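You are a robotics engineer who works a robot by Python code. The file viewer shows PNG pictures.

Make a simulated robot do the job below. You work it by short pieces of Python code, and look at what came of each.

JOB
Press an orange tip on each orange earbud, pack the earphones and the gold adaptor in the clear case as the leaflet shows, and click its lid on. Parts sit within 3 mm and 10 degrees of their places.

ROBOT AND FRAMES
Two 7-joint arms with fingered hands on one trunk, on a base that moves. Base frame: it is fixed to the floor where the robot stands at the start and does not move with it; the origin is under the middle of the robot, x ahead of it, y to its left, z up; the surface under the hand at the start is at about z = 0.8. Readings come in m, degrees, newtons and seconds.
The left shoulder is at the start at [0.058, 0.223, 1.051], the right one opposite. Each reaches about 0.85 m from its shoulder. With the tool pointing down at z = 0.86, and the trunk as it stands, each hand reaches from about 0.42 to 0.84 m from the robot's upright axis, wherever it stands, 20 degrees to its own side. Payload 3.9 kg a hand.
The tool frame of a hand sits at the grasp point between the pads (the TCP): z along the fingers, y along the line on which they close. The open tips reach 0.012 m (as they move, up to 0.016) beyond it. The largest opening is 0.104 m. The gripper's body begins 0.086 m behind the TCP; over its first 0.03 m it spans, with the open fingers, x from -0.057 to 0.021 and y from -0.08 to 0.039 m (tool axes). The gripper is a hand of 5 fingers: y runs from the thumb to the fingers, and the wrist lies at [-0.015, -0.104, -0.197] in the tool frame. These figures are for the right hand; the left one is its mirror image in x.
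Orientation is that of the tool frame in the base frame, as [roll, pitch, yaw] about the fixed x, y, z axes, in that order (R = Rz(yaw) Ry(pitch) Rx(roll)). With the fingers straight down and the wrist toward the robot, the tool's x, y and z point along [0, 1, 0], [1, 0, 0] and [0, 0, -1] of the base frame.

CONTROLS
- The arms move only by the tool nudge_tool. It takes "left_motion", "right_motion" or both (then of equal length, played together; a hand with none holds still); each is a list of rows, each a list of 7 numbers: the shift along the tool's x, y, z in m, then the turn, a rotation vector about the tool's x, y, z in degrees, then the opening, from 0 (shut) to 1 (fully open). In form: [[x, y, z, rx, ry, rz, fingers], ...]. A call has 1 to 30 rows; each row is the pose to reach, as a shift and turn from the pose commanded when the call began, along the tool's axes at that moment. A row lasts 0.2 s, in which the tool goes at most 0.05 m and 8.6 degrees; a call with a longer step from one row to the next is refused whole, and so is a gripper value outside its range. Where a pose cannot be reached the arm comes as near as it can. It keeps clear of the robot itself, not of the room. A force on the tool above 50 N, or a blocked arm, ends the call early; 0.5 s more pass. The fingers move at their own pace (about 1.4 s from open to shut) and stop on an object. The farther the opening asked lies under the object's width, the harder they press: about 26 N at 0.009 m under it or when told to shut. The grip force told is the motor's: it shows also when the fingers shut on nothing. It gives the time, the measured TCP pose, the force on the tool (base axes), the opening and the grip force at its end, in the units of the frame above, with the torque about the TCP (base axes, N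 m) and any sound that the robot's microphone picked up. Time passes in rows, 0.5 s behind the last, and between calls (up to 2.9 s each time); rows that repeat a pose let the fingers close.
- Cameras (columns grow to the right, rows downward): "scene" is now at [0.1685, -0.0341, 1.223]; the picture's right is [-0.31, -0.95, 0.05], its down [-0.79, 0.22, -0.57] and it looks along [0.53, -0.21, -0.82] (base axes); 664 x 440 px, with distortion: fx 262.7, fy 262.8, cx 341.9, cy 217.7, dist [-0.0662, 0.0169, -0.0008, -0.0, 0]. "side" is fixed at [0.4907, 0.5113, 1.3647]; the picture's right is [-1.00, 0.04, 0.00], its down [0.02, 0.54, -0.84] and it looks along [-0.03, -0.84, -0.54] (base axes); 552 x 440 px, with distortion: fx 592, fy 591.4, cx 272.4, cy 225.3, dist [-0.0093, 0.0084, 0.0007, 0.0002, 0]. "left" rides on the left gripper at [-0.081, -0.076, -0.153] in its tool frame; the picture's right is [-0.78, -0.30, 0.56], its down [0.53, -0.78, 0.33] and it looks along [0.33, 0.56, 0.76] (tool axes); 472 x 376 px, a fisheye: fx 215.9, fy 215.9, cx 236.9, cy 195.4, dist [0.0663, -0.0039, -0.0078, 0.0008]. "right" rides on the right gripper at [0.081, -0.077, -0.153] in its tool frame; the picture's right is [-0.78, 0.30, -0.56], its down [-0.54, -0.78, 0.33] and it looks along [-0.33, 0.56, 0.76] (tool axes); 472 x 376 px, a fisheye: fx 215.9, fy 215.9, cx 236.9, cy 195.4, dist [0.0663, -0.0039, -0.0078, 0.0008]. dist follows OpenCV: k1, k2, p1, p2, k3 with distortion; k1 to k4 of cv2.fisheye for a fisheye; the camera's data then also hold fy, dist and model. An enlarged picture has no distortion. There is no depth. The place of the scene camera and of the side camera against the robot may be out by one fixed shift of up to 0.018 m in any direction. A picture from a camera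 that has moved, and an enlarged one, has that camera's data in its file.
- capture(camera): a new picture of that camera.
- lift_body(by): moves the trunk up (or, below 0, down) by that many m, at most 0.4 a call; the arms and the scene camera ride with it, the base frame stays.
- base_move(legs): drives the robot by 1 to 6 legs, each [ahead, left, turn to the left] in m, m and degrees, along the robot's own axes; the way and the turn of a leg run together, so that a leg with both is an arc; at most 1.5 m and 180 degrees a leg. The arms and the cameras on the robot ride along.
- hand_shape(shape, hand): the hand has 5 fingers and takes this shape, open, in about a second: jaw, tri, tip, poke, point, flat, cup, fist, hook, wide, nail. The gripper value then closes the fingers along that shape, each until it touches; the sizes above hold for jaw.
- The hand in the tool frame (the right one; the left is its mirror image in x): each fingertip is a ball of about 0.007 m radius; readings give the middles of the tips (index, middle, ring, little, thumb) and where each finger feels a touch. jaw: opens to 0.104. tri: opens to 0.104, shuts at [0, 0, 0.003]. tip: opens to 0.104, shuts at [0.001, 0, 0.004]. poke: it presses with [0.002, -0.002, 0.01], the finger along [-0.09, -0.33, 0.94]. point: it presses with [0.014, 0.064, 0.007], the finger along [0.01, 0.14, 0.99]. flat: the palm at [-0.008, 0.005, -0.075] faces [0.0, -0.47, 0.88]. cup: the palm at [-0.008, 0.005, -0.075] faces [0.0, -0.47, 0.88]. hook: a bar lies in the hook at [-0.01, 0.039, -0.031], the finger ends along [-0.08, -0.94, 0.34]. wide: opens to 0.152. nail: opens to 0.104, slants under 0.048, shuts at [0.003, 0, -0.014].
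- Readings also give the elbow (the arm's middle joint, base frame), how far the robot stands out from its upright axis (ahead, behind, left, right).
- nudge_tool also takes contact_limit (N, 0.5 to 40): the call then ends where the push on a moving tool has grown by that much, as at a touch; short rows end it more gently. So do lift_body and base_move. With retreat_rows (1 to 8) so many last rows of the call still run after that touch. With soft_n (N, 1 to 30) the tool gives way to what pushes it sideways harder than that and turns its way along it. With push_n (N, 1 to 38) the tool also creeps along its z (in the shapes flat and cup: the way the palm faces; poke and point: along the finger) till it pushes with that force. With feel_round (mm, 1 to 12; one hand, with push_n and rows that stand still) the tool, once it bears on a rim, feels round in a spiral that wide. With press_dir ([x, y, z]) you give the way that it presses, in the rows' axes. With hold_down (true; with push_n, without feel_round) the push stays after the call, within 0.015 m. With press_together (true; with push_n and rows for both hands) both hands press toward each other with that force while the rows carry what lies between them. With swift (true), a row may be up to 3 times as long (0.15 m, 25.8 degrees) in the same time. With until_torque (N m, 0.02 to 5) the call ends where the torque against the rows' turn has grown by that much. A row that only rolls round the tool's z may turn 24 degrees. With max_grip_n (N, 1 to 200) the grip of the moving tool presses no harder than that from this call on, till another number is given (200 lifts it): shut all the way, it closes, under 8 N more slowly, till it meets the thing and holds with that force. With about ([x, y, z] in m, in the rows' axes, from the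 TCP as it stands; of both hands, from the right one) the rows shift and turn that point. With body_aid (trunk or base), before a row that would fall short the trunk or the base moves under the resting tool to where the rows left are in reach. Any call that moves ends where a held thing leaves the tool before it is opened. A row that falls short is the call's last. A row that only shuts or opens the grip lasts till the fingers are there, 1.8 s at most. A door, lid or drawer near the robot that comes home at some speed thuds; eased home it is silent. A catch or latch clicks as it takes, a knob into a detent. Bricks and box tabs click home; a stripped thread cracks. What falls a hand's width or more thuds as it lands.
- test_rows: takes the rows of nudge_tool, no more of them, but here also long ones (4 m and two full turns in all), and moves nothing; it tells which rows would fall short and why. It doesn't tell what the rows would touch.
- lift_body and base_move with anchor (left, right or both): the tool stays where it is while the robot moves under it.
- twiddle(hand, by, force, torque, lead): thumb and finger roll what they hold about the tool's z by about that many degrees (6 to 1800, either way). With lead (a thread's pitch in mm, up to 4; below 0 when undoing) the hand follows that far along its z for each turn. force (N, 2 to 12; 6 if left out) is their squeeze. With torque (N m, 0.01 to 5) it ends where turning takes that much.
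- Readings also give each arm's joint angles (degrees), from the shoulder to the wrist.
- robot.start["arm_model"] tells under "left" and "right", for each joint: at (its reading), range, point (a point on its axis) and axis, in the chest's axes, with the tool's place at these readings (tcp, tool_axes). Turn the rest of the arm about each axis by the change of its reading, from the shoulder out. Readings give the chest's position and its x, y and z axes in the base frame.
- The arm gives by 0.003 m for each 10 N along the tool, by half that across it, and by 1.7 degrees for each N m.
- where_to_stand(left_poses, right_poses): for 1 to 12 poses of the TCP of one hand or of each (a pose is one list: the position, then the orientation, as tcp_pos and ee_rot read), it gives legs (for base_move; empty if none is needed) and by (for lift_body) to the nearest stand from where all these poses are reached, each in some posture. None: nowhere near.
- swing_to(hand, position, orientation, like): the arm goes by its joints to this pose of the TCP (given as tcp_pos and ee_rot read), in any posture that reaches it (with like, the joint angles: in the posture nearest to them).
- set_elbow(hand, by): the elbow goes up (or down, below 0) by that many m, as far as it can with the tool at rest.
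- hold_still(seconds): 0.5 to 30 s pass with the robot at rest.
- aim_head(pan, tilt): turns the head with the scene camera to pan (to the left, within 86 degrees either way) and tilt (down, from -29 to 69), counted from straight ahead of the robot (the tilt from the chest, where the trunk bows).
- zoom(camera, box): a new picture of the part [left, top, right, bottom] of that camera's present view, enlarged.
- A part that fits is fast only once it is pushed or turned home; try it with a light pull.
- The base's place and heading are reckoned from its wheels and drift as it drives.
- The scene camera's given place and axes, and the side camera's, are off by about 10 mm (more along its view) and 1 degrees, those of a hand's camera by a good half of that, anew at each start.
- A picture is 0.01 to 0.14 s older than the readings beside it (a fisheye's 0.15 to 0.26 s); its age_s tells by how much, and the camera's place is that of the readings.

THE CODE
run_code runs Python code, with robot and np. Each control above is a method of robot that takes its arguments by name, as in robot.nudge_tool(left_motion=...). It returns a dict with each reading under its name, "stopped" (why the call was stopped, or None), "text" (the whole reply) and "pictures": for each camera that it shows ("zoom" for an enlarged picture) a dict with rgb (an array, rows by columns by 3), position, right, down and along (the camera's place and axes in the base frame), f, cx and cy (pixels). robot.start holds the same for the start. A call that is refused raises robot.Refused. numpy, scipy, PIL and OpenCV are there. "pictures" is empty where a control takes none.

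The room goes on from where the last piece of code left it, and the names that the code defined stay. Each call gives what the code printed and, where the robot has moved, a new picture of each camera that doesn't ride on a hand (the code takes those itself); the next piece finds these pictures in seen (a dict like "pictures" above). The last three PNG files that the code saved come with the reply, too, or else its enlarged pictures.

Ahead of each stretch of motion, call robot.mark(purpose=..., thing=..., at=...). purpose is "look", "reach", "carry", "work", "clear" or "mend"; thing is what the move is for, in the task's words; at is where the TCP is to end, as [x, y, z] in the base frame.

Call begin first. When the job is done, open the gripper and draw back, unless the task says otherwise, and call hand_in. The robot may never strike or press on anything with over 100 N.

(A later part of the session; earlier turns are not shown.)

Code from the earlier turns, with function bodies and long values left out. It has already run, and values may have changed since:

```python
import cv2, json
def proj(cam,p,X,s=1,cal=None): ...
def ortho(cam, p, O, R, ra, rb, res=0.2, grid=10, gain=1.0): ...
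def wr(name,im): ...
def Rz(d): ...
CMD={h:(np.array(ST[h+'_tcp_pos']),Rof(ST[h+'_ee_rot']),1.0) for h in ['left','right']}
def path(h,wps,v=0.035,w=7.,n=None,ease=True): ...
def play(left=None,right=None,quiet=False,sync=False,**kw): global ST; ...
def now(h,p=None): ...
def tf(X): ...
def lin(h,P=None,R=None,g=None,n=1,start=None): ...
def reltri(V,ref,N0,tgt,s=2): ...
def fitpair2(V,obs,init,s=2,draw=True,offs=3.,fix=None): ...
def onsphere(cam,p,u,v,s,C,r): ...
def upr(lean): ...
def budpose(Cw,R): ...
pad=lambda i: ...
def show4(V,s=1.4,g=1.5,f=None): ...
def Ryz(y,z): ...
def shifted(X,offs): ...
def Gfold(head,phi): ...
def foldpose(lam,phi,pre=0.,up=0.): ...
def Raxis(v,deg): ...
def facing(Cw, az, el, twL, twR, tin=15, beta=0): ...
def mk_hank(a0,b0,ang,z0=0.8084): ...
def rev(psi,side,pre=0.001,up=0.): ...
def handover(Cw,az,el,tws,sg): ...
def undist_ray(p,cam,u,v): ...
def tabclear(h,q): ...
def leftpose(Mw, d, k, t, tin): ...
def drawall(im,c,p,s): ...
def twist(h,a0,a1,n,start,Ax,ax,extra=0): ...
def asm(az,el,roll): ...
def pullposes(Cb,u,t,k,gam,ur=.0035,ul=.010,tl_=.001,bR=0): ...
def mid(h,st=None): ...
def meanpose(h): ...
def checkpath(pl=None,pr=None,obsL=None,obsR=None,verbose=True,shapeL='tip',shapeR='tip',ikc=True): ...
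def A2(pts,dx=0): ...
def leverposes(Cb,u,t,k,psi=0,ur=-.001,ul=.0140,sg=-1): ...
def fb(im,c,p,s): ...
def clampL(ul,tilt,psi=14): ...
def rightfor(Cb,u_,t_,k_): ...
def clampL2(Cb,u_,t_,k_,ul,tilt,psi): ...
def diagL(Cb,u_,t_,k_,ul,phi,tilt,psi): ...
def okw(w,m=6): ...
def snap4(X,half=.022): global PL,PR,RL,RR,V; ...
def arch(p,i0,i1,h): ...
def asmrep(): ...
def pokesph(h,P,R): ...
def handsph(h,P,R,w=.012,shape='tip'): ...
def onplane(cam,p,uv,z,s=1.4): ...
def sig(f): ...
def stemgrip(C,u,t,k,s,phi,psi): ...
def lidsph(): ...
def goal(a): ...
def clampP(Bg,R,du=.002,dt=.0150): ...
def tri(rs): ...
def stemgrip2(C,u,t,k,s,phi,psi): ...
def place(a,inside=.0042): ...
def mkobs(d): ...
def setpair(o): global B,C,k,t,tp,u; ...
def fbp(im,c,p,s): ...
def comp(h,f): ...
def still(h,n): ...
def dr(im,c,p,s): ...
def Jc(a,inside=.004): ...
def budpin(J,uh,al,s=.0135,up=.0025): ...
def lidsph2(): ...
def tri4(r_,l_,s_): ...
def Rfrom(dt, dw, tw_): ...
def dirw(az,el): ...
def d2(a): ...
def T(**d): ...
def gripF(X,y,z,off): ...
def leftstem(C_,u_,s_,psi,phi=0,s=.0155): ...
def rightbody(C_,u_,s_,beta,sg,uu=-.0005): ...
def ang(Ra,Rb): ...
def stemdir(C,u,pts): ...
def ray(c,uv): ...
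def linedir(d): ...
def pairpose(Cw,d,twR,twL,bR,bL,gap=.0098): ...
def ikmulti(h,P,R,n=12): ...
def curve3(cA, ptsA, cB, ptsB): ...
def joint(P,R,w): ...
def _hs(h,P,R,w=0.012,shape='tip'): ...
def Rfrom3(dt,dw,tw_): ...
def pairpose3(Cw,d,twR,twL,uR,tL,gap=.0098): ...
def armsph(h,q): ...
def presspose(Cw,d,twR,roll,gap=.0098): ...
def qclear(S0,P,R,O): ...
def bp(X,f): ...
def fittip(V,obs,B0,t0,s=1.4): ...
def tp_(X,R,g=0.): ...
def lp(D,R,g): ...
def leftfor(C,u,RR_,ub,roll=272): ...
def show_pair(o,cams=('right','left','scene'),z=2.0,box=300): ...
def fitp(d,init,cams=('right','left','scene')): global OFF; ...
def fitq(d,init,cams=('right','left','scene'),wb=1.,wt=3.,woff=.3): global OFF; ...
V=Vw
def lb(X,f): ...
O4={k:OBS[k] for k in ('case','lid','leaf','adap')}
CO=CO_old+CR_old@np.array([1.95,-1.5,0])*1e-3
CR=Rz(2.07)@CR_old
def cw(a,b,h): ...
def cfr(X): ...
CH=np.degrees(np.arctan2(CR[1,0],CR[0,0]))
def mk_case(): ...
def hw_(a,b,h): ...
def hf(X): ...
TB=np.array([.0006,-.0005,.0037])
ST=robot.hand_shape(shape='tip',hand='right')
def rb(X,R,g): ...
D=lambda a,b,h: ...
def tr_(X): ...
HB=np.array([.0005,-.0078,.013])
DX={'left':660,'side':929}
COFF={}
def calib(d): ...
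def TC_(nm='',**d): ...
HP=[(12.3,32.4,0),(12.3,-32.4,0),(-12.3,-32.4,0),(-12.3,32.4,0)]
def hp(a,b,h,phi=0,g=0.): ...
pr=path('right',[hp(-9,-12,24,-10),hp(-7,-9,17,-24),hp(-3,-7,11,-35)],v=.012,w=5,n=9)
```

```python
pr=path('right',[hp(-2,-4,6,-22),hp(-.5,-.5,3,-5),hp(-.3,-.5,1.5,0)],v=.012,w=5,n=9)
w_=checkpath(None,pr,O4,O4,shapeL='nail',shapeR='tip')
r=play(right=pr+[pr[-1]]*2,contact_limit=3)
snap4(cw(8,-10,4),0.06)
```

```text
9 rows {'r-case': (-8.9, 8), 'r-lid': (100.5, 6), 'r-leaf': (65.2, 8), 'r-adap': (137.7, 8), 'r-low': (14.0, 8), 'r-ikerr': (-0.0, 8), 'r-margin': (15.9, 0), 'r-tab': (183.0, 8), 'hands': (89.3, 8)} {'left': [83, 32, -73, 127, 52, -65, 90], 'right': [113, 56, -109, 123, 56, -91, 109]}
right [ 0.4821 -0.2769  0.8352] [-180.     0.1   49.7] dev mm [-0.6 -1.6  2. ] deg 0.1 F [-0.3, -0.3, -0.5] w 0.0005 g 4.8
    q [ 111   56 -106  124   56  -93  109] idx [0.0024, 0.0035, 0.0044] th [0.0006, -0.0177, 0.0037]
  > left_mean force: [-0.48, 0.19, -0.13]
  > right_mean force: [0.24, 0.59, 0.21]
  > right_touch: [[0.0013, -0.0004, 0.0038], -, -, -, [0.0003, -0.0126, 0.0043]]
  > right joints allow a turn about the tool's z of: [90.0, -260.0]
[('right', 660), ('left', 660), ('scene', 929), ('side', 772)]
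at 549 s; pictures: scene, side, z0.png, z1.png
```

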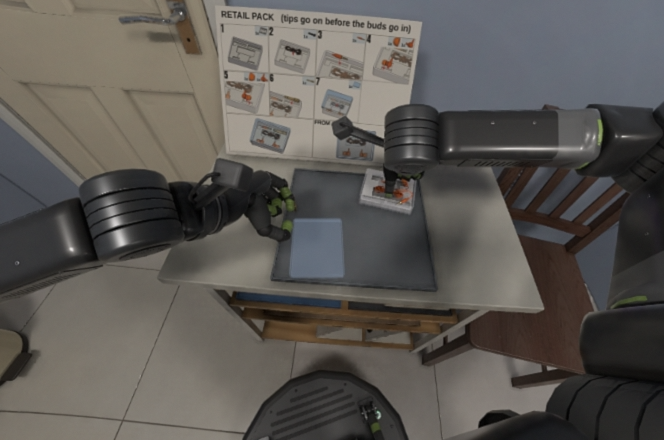

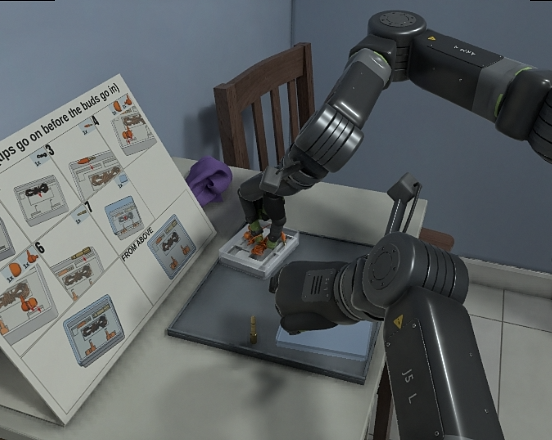

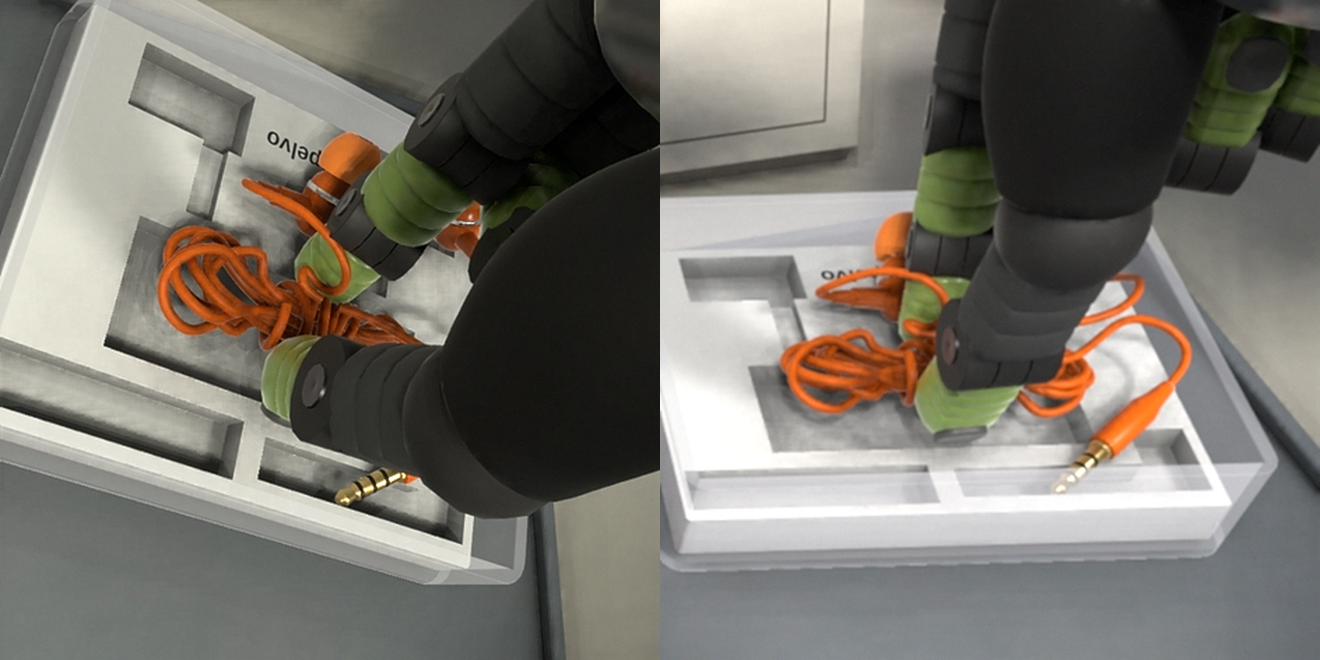

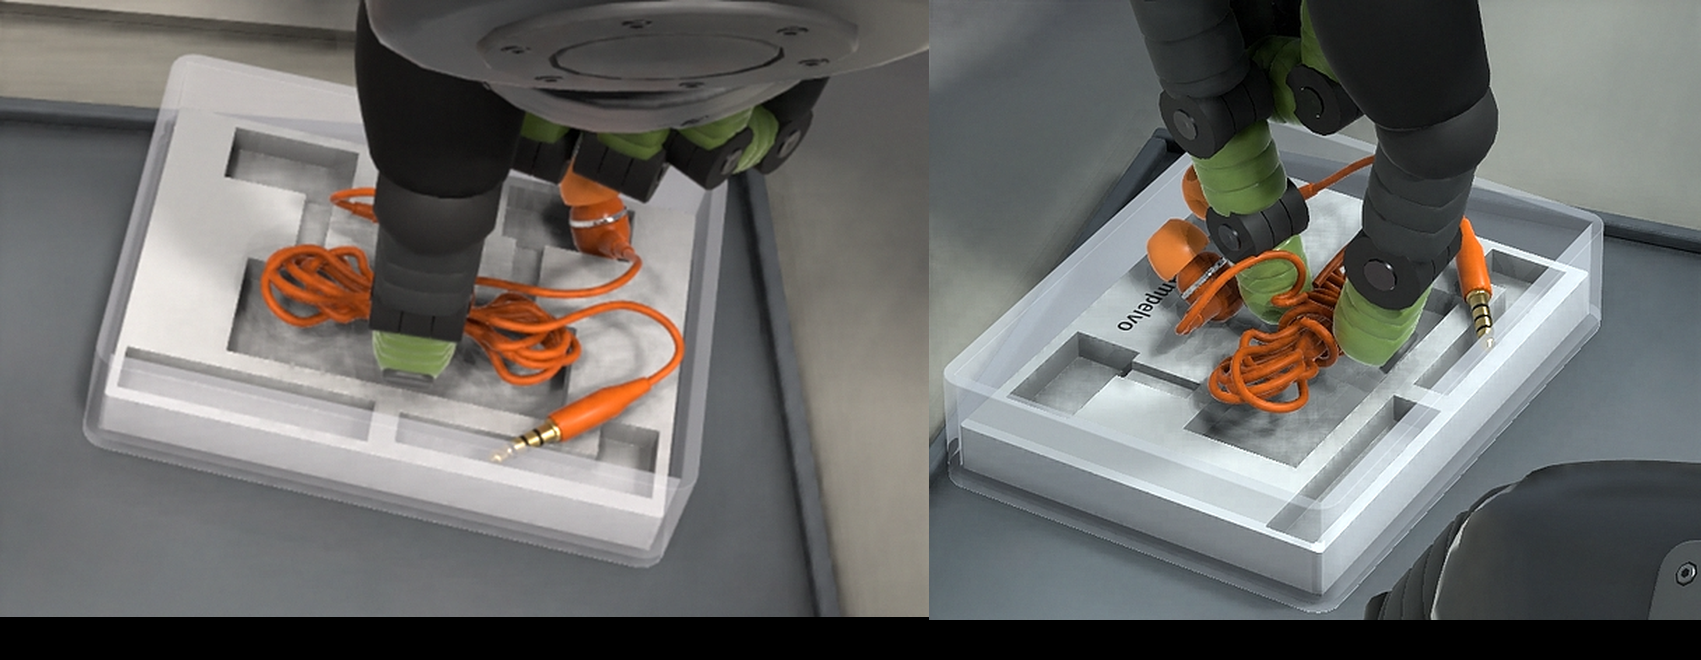

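```python
import inspect
print(CMD['right'],CMD['left'])
print(HB, TB)
snap4(cw(0,0,3),0.06)
```

```text
(array([ 0.4827, -0.2753,  0.8332]), array([[ 0.6474,  0.7622,  0.    ],
       [ 0.7622, -0.6474,  0.    ],
       [ 0.    ,  0.    , -1.    ]]), 0.0) (array([ 0.4155, -0.061 ,  0.885 ]), array([[ 0.2258,  0.9613, -0.1581],
       [ 0.7874, -0.2756, -0.5514],
       [-0.5736,  0.    , -0.8192]]), 0.2)
[ 0.0005 -0.0078  0.013 ] [ 0.0006 -0.0005  0.0037]
[('right', 660), ('left', 660), ('scene', 929), ('side', 772)]
at 549 s; pictures: z0.png, z1.png
```

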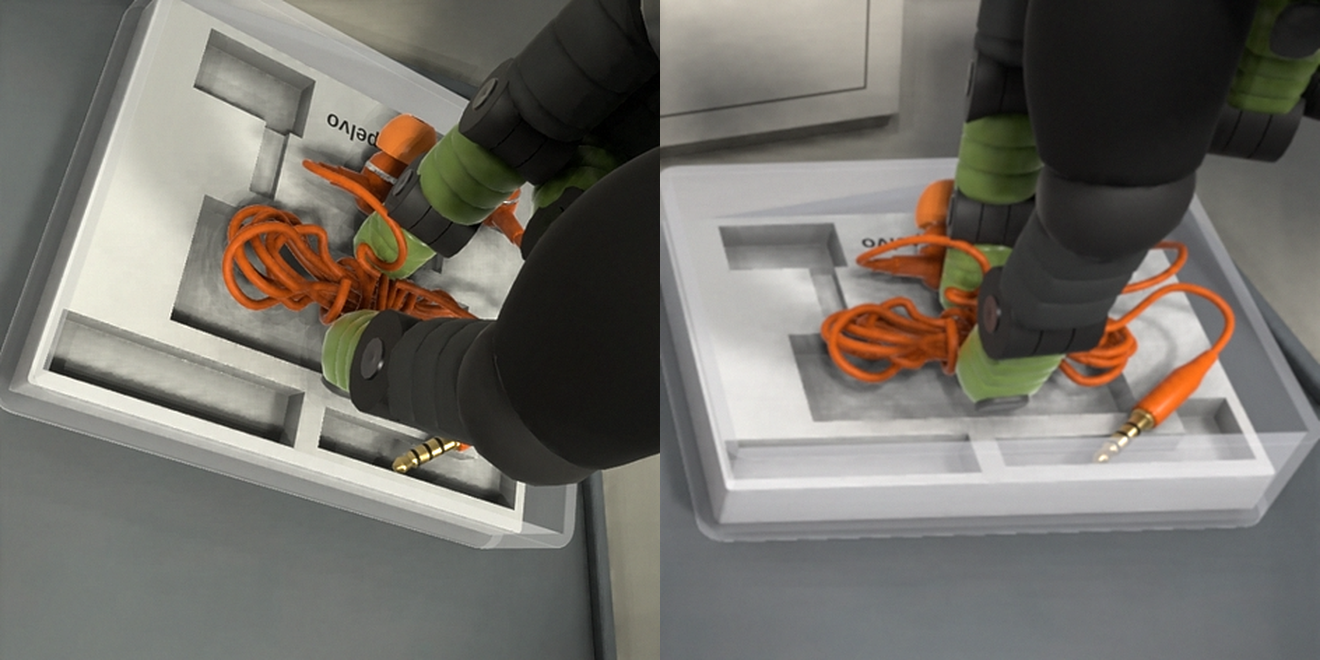

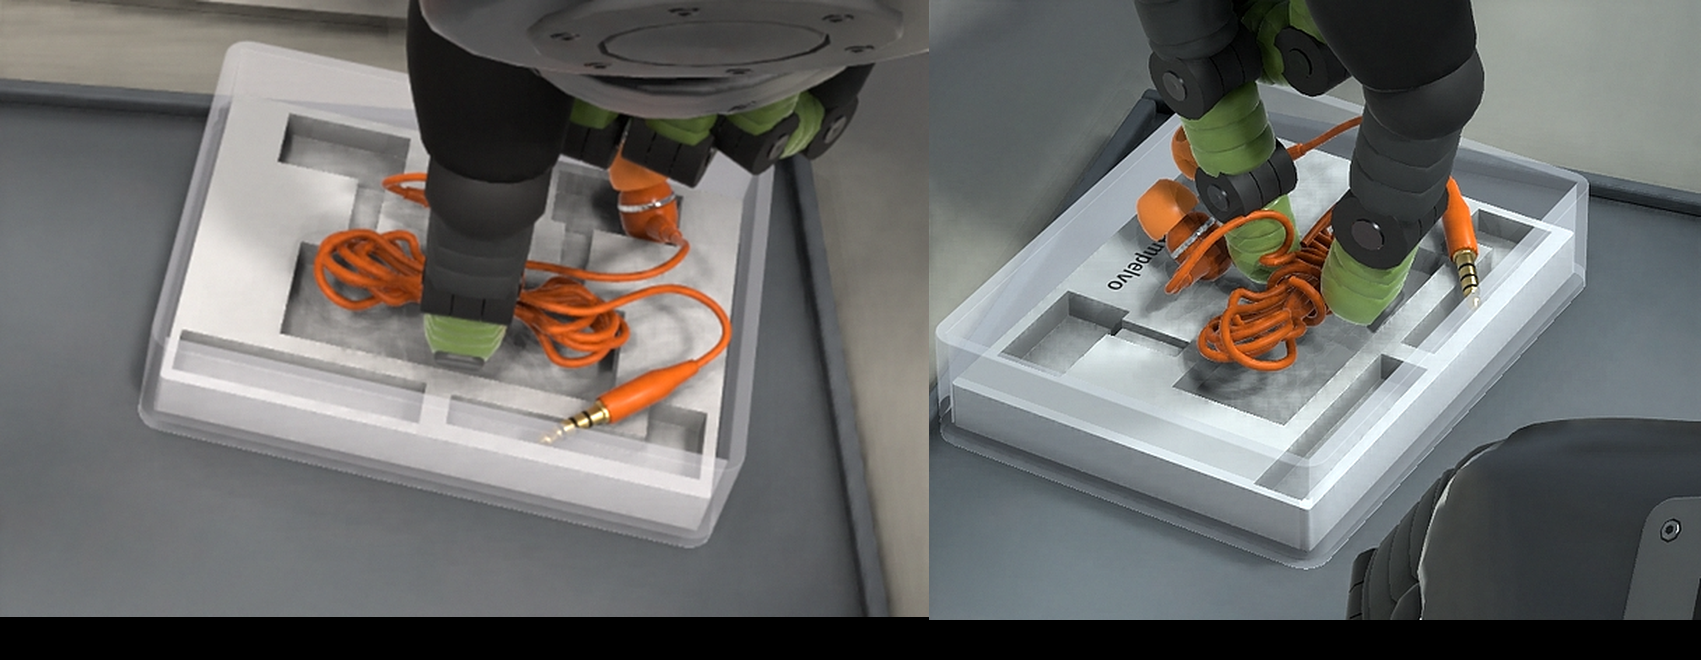

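```python
print(COFF,DX,HP)
for h in ('right',):
    for i,nm in ((0,'idx'),(4,'th')): print(nm,cfr(ST[h+'_fingertips'][i]))
def fo(im,c,p,s):
    sc=p['f']*1.4/np.linalg.norm(CO-p['position'])*1e-3;off=COFF.get(c,0)*sc
    for h,col in ((0,(0,255,255)),(8,(255,0,255))):
        P=np.array([cw(a,b,h) for a,b in ((12.3,32.4),(12.3,-32.4),(-12.3,-32.4),(-12.3,32.4))])
        uv=proj(c,p,P,s)+off
        cv2.polylines(im,[uv.round().astype(np.int32)],True,col,1,cv2.LINE_AA)
        P=np.array([cw(a,b,h) for a,b in ((0,32.4),(0,-32.4))]);uv=proj(c,p,P,s)+off
        if h: cv2.polylines(im,[uv.round().astype(np.int32)],False,col,1,cv2.LINE_AA)
show4(V,f=fo)
```

```text
{'right': array([ 0.5319, -0.3837]), 'left': array([0.7278, 1.67  ]), 'scene': array([-0.4586,  0.3731]), 'side': array([ 0.6292, -0.2203])} {'left': 660, 'side': 929} [(12.3, 32.4, 0), (12.3, -32.4, 0), (-12.3, -32.4, 0), (-12.3, 32.4, 0)]
idx [-548.4  -15.8 -815.8]
th [-538.8  -34.8 -816.5]
[('right', 660), ('left', 660), ('scene', 929), ('side', 772)]
at 549 s; pictures: z0.png, z1.png
```

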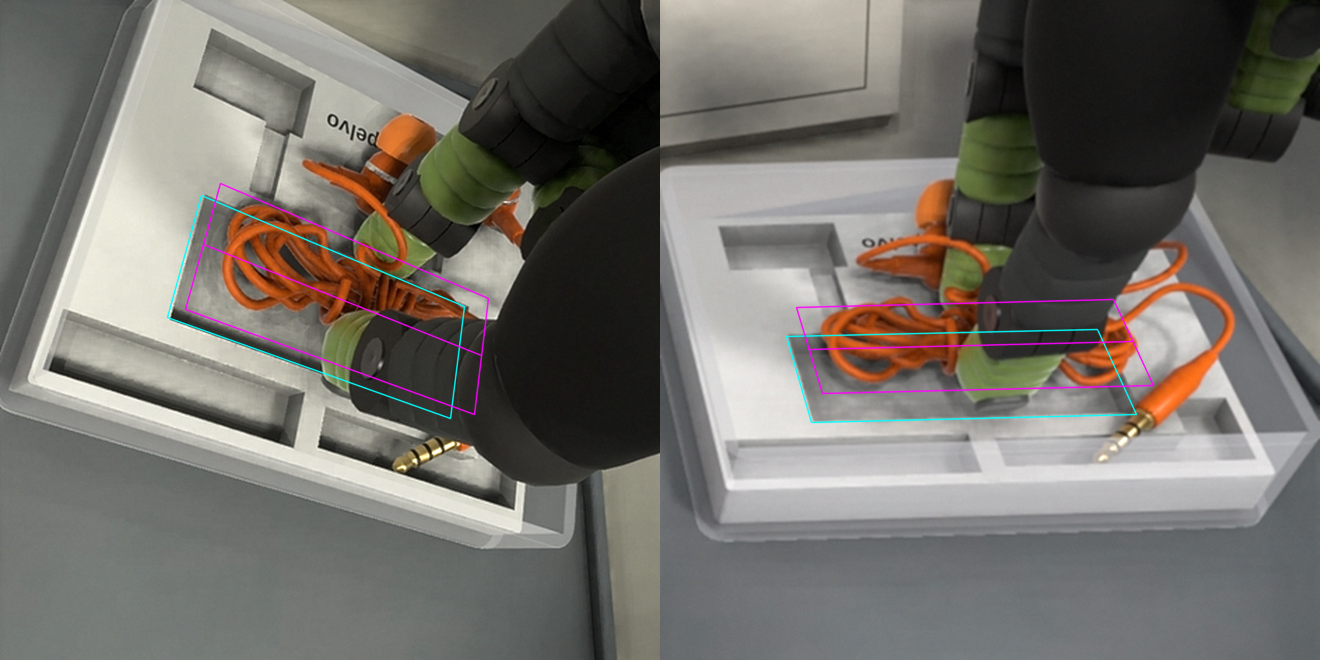

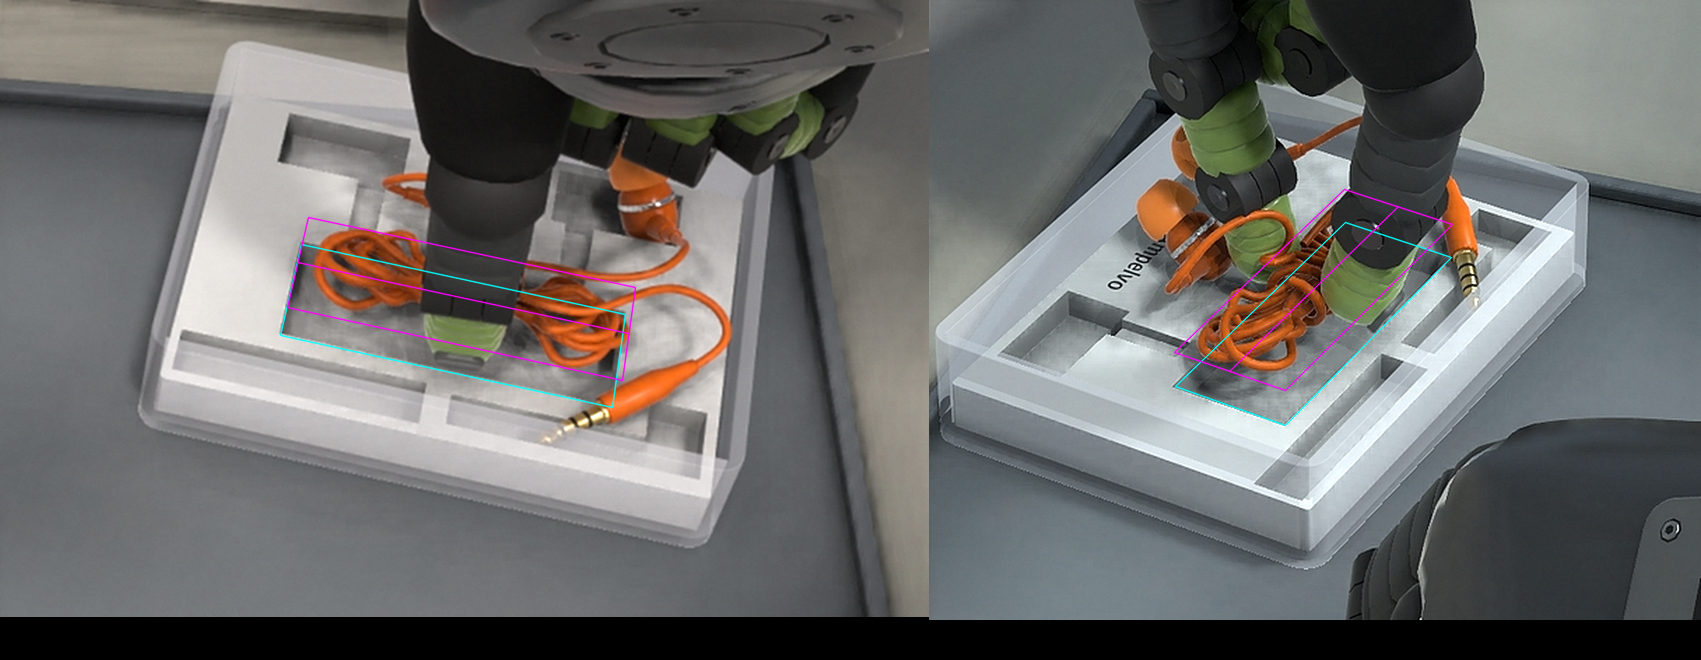

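```python
def tips(h):
    P,R=now(h);return [cfr(P+R@np.array(ST[h+'_fingertips'][i])) for i in (0,4)]
print(tips('right'),ST['right_fingertips'],ST['right_grip_width'])
p=hp(-.6,-.5,-5,0)
robot.mark(purpose='carry',thing='earphones (hank) into the big pocket',at=p[0].tolist())
r=play(right=lin('right',p[0],p[1],0.,n=7),contact_limit=2.0)
print(tips('right'))
snap4(cw(0,0,3),0.06)
```

```text
[array([11.5, -1.4, 11.2]), array([-9.8,  0.1, 11.8])] [[0.0024, 0.0035, 0.0044], [-0.0084, -0.0032, -0.057], [-0.0254, -0.0066, -0.0634], [-0.0364, -0.0054, -0.0689], [0.0006, -0.0177, 0.0037]] 0.0005
right [ 0.4828 -0.2765  0.8318] [179.9   0.   49.6] dev mm [0. 0. 0.] deg 0.0 F [-0.3, -0.3, 0.5] w 0.0004 g 4.8
    q [ 110   56 -106  124   56  -93  109] idx [0.0024, 0.0035, 0.0044] th [0.0006, -0.0177, 0.0037]
  > right_touch: [[0.0015, 0.0001, 0.0029], -, -, -, [0.0015, -0.0136, 0.0033]]
  > right joints allow a turn about the tool's z of: [90.0, -260.0]
  > stopped in row 5 (right hand): the force on the tool changed by as much as was asked; the commanded pose now lies on the row's line, as far along as the tool got
STOPPED stopped in row 5 (right hand): the force on the tool changed by as much as was asked; the commanded pose now lies on the row's line, as far along as the tool got
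[array([10.4, -1. ,  9.1]), array([-10.8,   0.4,   9.8])]
[('right', 660), ('left', 660), ('scene', 929), ('side', 772)]
at 551 s; pictures: scene, side, z0.png, z1.png
```

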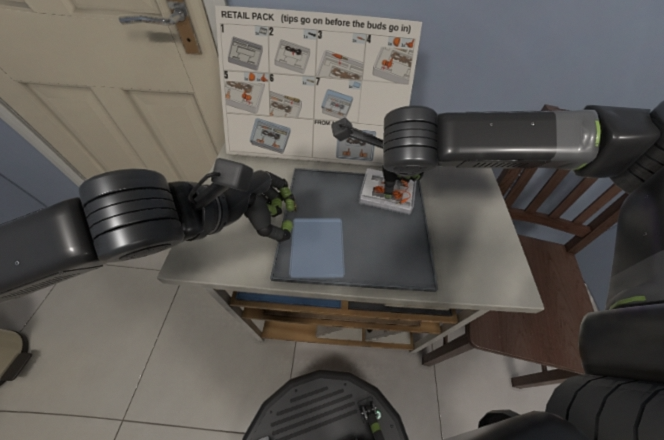

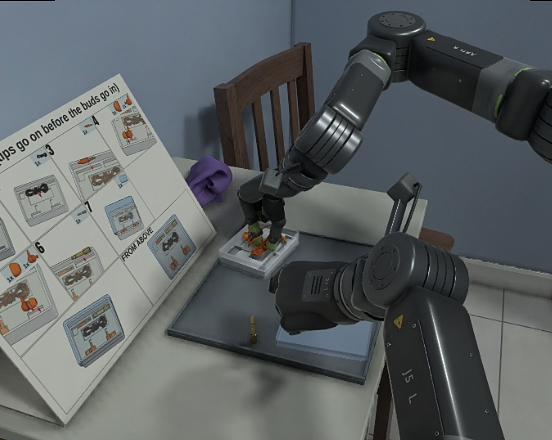

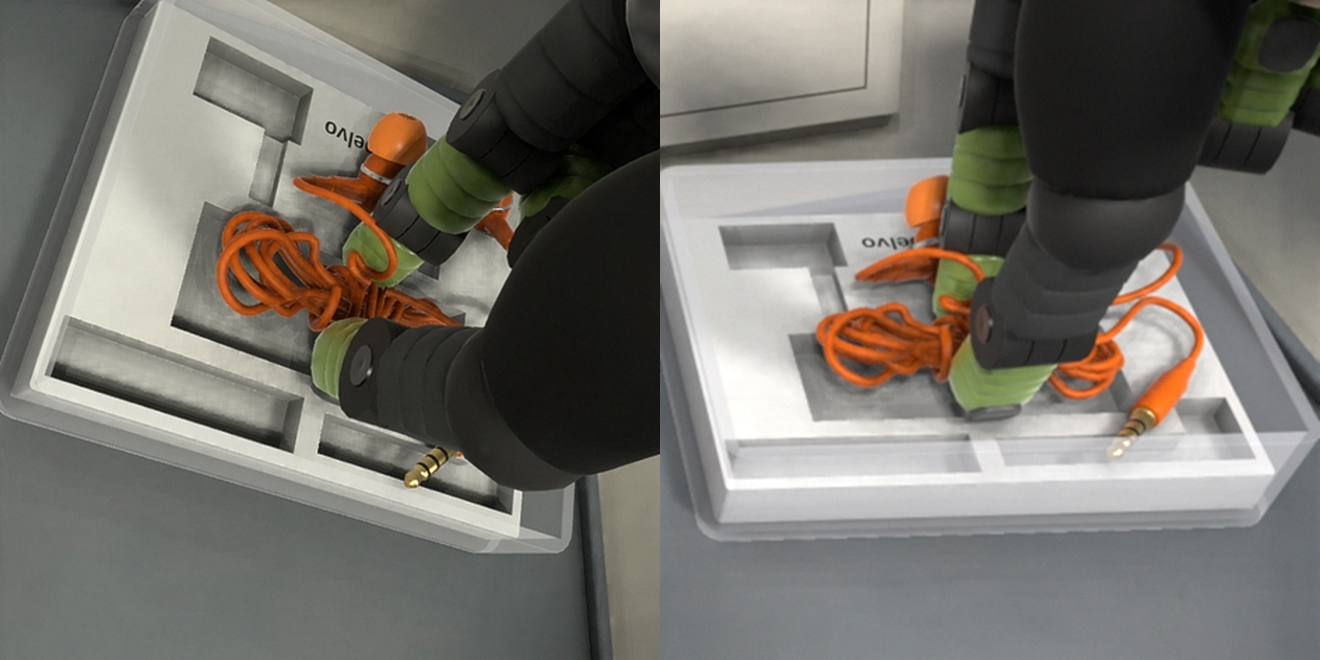

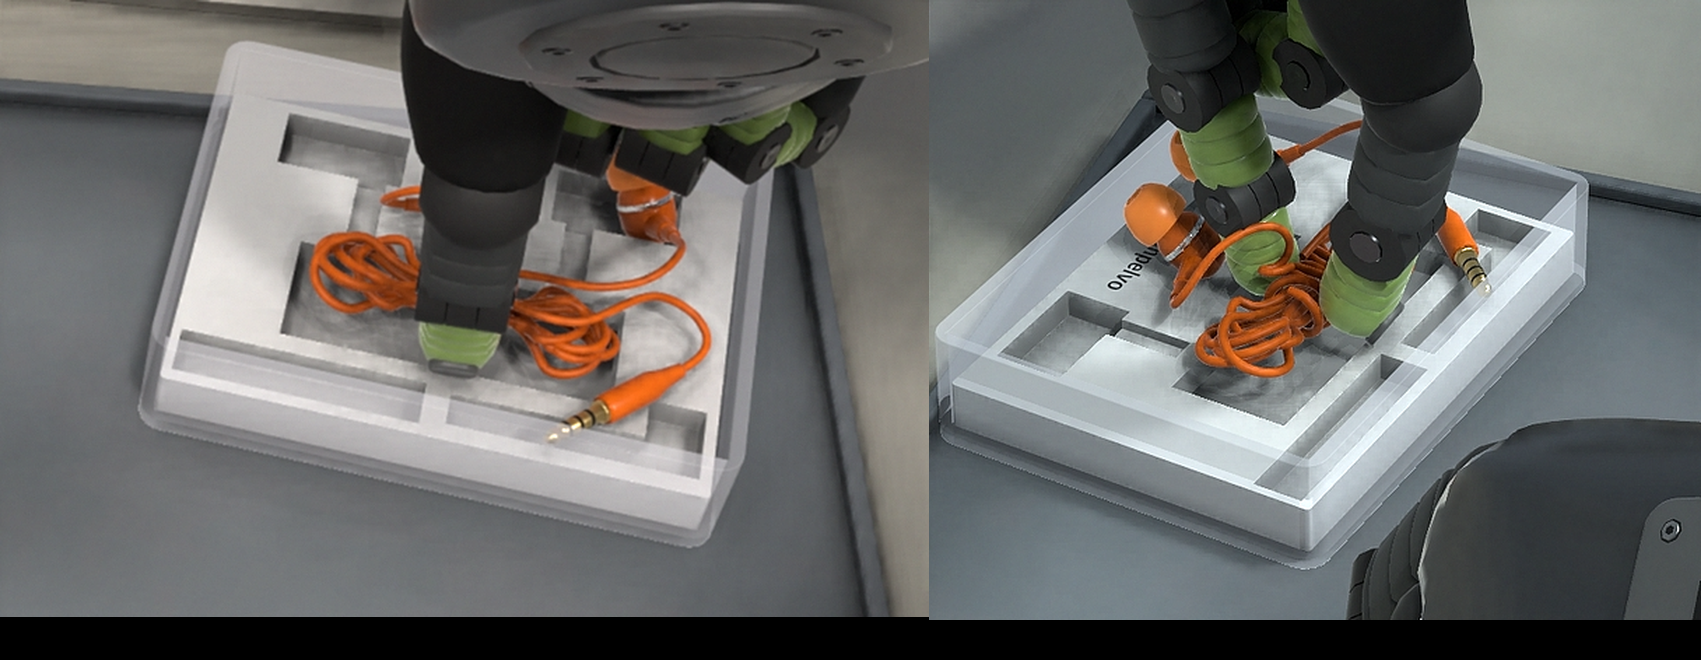

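```python
P,R,g=CMD['right']
robot.mark(purpose='clear',thing='earphones (hank)',at=P.tolist())
r=play(right=[(P,R,.045)]*3)
print(tips('right'))
snap4(cw(0,0,3),0.06)
```

```text
right [ 0.4828 -0.2766  0.8315] [179.9   0.1  49.6] dev mm [ 0.  -0.1 -0.3] deg 0.1 F [0.6, -0.7, 0.1] w 0.0104 g 4.8
    q [ 110   56 -106  124   56  -93  109] idx [0.0009, 0.0135, 0.0044] th [-0.0004, -0.0114, 0.0036]
  > left_mean force: [0.12, -0.29, -0.05]
  > right_mean force: [-0.16, 0.28, 0.7]
  > right_touch: [[-0.001, 0.008, 0.0046], -, -, -, [-0.0008, -0.0049, 0.0033]]
  > right joints allow a turn about the tool's z of: [90.0, -260.0]
[array([20.2, -4. ,  8.8]), array([-4.6, -1.5,  9.6])]
[('right', 660), ('left', 660), ('scene', 929), ('side', 772)]
at 553 s; pictures: scene, side, z0.png, z1.png
```

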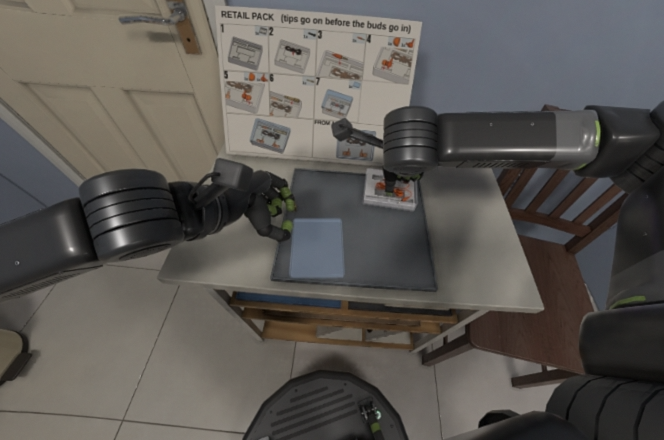

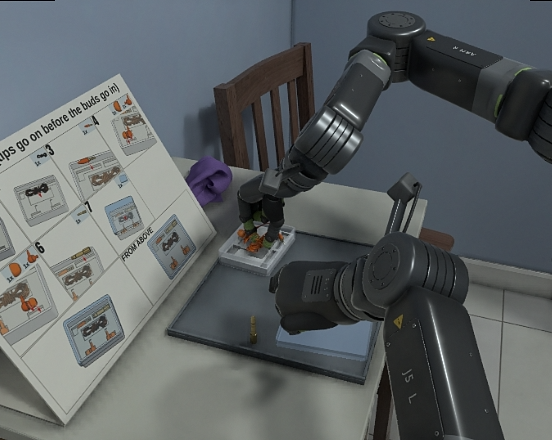

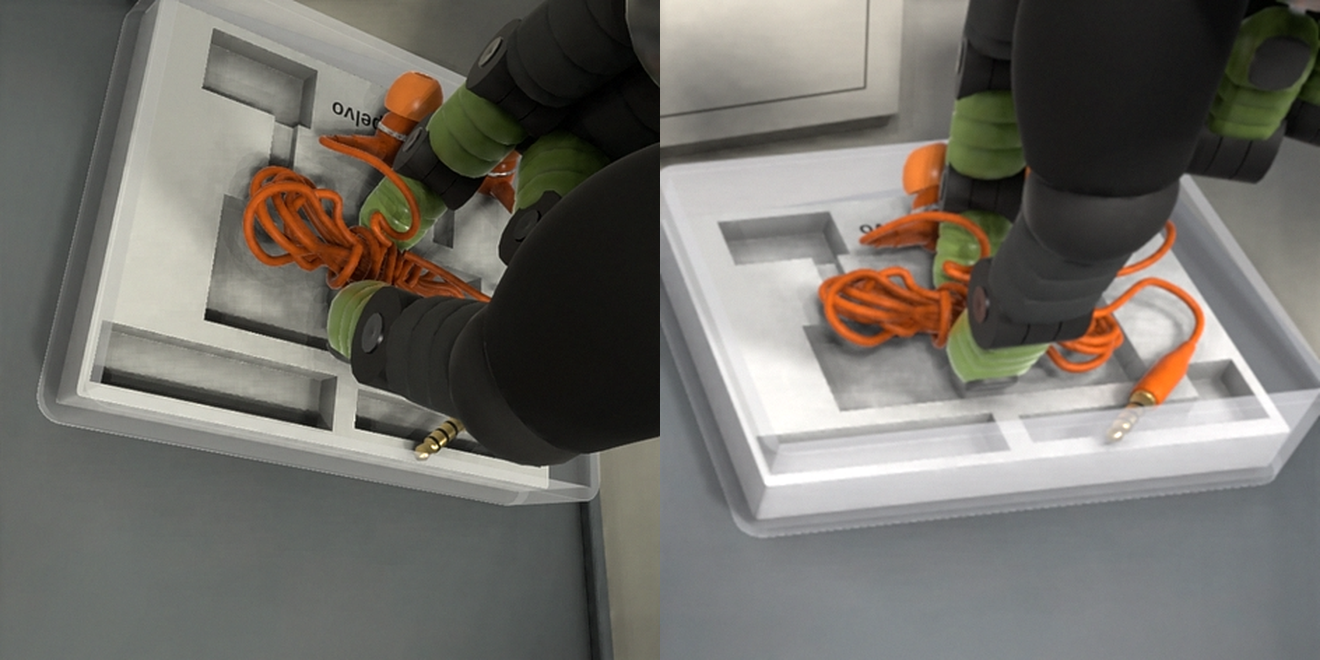

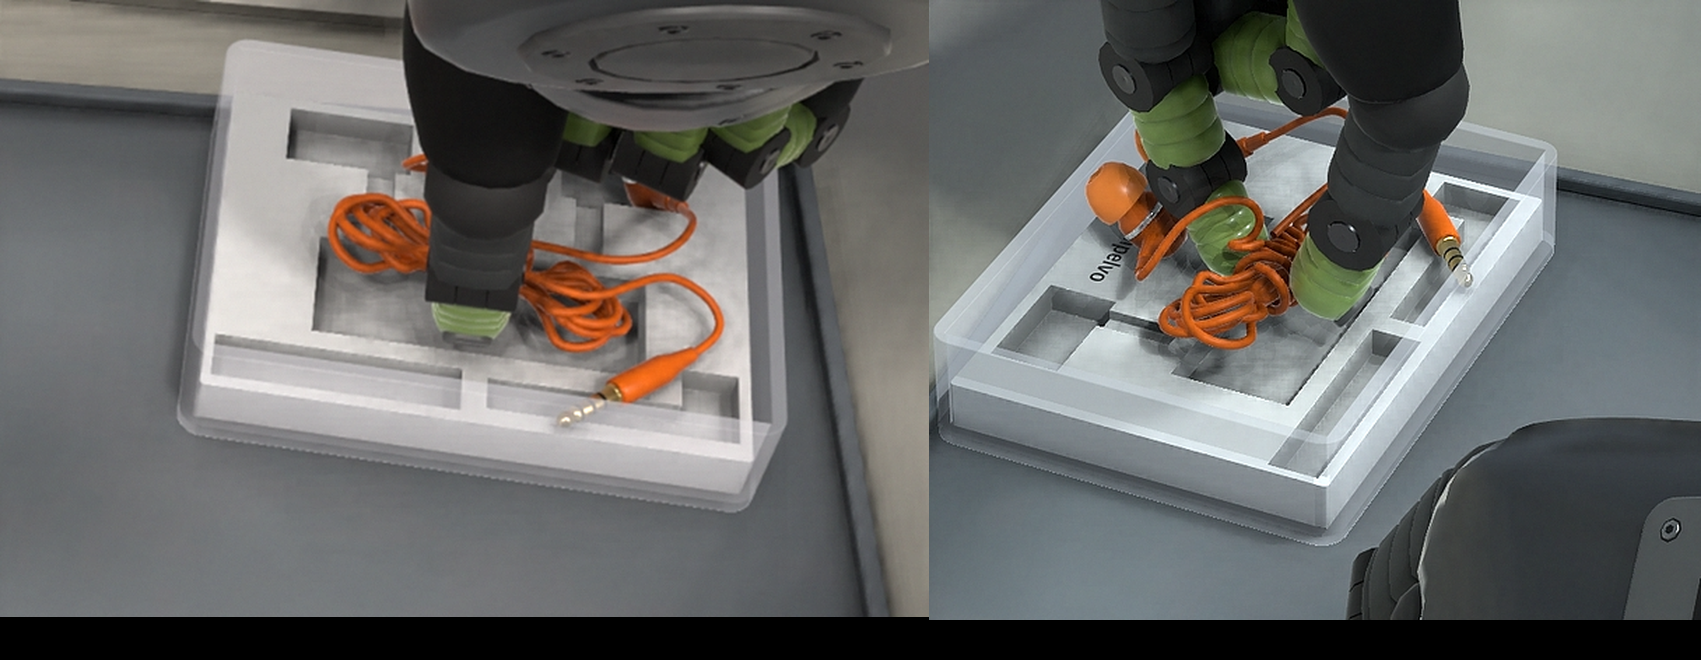

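```python
from scipy.optimize import least_squares,minimize
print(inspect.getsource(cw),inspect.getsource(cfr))
POLY=[[(12.3,32.4),(12.3,-32.4),(-12.3,-32.4),(-12.3,32.4)],
      [(47.1,40.8),(47.1,15.5),(33,15.5),(33,40.8)],[(47.1,-40.8),(47.1,-15.5),(33,-15.5),(33,-40.8)],
      [(-16.8,51),(-16.8,3),(-26.4,3),(-26.4,51)],
      [(-18.6,-2),(-18.6,-39.5),(-9.3,-39.5),(-9.3,-50.4),(-25.8,-50.4),(-25.8,-2)]]
def coff(c,p): return COFF.get(c,0)*p['f']*1.4/np.linalg.norm(CO-p['position'])*1e-3
def fpk(im,c,p,s):
    for L in POLY:
        uv=proj(c,p,np.array([cw(a,b,0) for a,b in L]),s)+coff(c,p)*s/1.4
        cv2.polylines(im,[(uv*8).round().astype(np.int32)],True,(0,255,255),1,cv2.LINE_AA,3)
def setcase(O,H):
    global CO,CR,CH
    CO=np.array(O);CH=float(H);CR=Rz(CH)
def fitcase(d):
    O0,H0=CO.copy(),CH
    def res(x):
        O=O0+[x[0]*1e-3,x[1]*1e-3,0];R=Rz(H0+x[2]);E=[]
        for c,L in d.items():
            sc=V[c]['f']*1.4/np.linalg.norm(O0-V[c]['position'])*1e-3
            for X,p in L: E+=list((proj(c,V[c],O+R@np.array(X)*1e-3,1.4)[0]+coff(c,V[c])+[DX.get(c,0),0]-p)/sc)
        return np.array(E)
    s=least_squares(res,[0,0,0],loss='soft_l1',f_scale=.5);print('shift',s.x.round(2),'res',res(s.x).round(1))
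    setcase(O0+[s.x[0]*1e-3,s.x[1]*1e-3,0],H0+s.x[2])
print(np.abs(CR-Rz(CH)).max())
CO_old,CH_old=CO.copy(),CH
fitcase({'scene':[((-12.3,32.4,0),(312,329)),((12.3,32.4,0),(319,237)),((47.1,40.8,0),(290,108)),((33,40.8,0),(286,158)),((-16.8,3,0),(463,370)),((-18.6,-2,0),(487,380)),((-9.3,-50.4,0),(740,378))],
 'right':[((-12.3,32.4,0),(204,320)),((12.3,32.4,0),(223,194)),((47.1,40.8,0),(213,29)),((33,40.8,0),(202,86)),((47.1,15.5,0),(318,70)),((-16.8,3,0),(336,378)),((-26.4,3,0),(331,432))],
 'left':[((-12.3,32.4,0),(838,411)),((12.3,32.4,0),(803,325)),((47.1,40.8,0),(718,221)),((33,40.8,0),(735,264)),((-16.8,3,0),(996,413)),((-9.3,-50.4,0),(1231,358))]})
print(CO,CH,tf(CO),tips('right'))
show4(V,f=fpk)
```

```text
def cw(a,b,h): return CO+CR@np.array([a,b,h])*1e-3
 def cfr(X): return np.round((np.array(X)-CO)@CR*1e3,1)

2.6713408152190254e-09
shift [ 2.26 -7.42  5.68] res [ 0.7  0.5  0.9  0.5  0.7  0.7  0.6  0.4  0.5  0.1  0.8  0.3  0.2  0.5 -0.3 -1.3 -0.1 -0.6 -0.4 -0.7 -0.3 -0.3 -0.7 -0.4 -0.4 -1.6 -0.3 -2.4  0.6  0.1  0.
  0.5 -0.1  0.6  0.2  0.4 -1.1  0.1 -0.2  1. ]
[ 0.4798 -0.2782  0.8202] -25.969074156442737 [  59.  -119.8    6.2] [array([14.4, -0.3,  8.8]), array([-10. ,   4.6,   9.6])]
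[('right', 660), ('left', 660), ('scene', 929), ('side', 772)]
at 553 s; pictures: z0.png, z1.png
```

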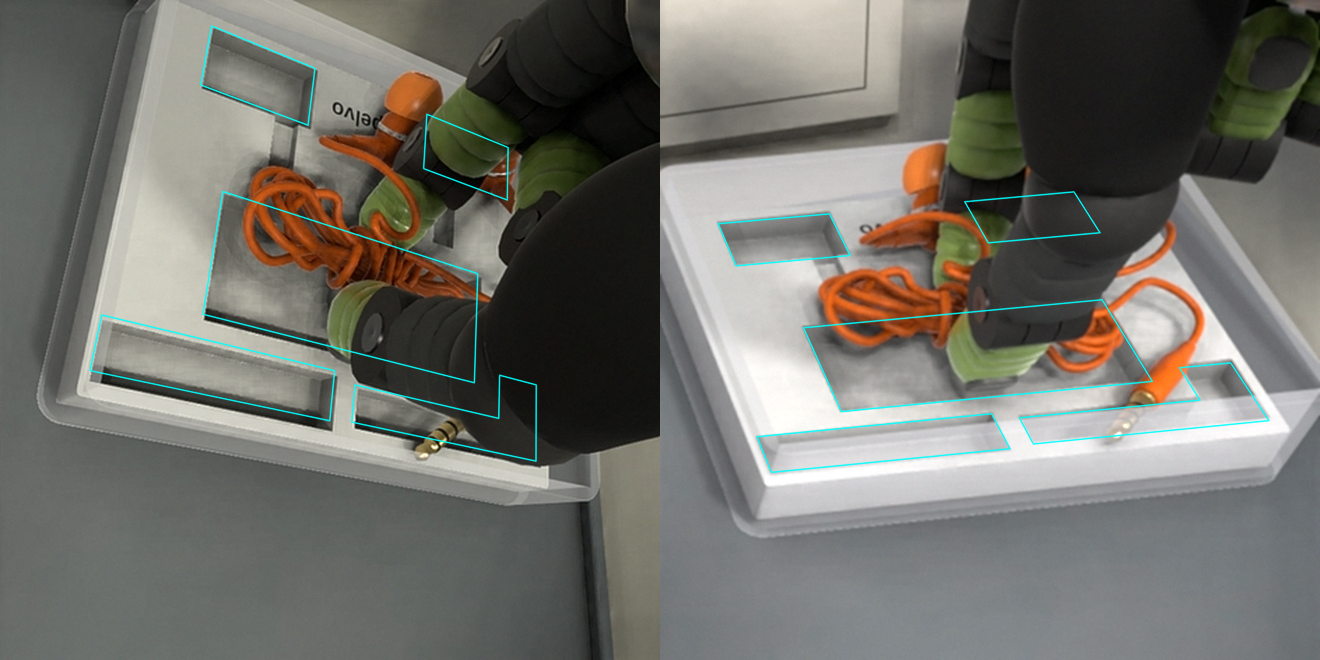

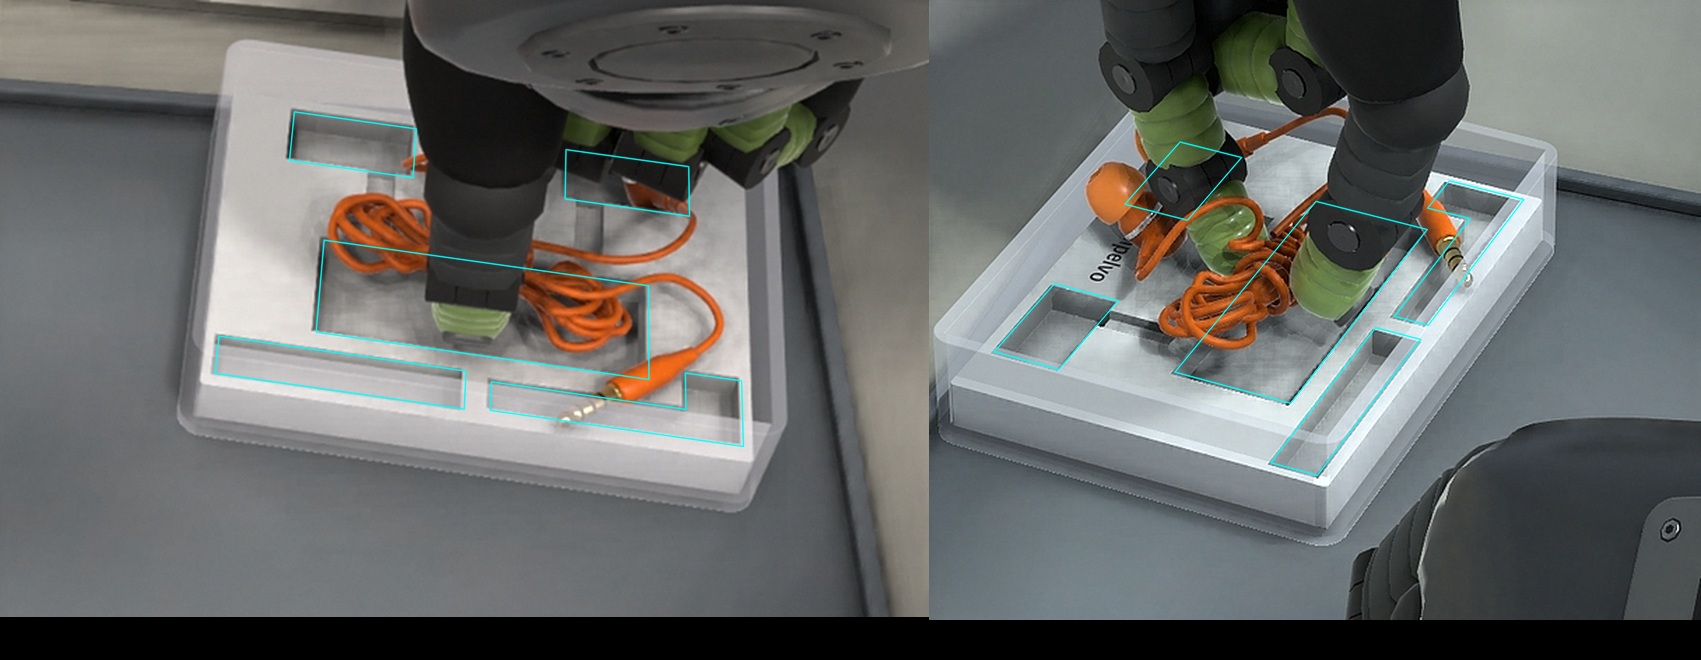

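```python
calib({'scene':[((-12.3,32.4,0),(312,329)),((12.3,32.4,0),(319,237)),((47.1,40.8,0),(290,108)),((33,40.8,0),(286,158)),((-16.8,3,0),(463,370)),((-18.6,-2,0),(487,380)),((-9.3,-50.4,0),(740,378))],
 'right':[((-12.3,32.4,0),(204,320)),((12.3,32.4,0),(223,194)),((47.1,40.8,0),(213,29)),((33,40.8,0),(202,86)),((47.1,15.5,0),(318,70)),((-16.8,3,0),(336,378))]})
def orth(cams=('right','left','scene','side'),h=0,ra=(-35,55),rb=(-58,58),res=.18,gain=1.,grid=10):
    ims=[]
    for c in cams:
        p=dict(V[c]);o=coff(c,V[c])/1.4;p['cx']=p['cx']+o[0];p['cy']=p['cy']+o[1]
        im=ortho(c,p,cw(0,0,h),CR,ra,rb,res,grid=grid,gain=gain)
        for L in POLY:
            uv=np.array([((rb[1]-b)/res,(ra[1]-a)/res) for a,b in L]);cv2.polylines(im,[uv.round().astype(np.int32)],True,(255,0,255),1)
        cv2.putText(im,c+' h=%g'%h,(30,im.shape[0]-8),0,.6,(255,255,255),2);ims.append(im)
    return ims
def showo(name='z2.png',**k):
    I=orth(**k);wr(name,np.vstack([np.hstack(I[:2]),np.hstack(I[2:])]) if len(I)==4 else np.hstack(I))
showo(h=7)
```

```text
scene offset mm [-1.1 -0.1] spread 0.4
right offset mm [0.9 0.5] spread 0.8
at 553 s; pictures: z2.png
```

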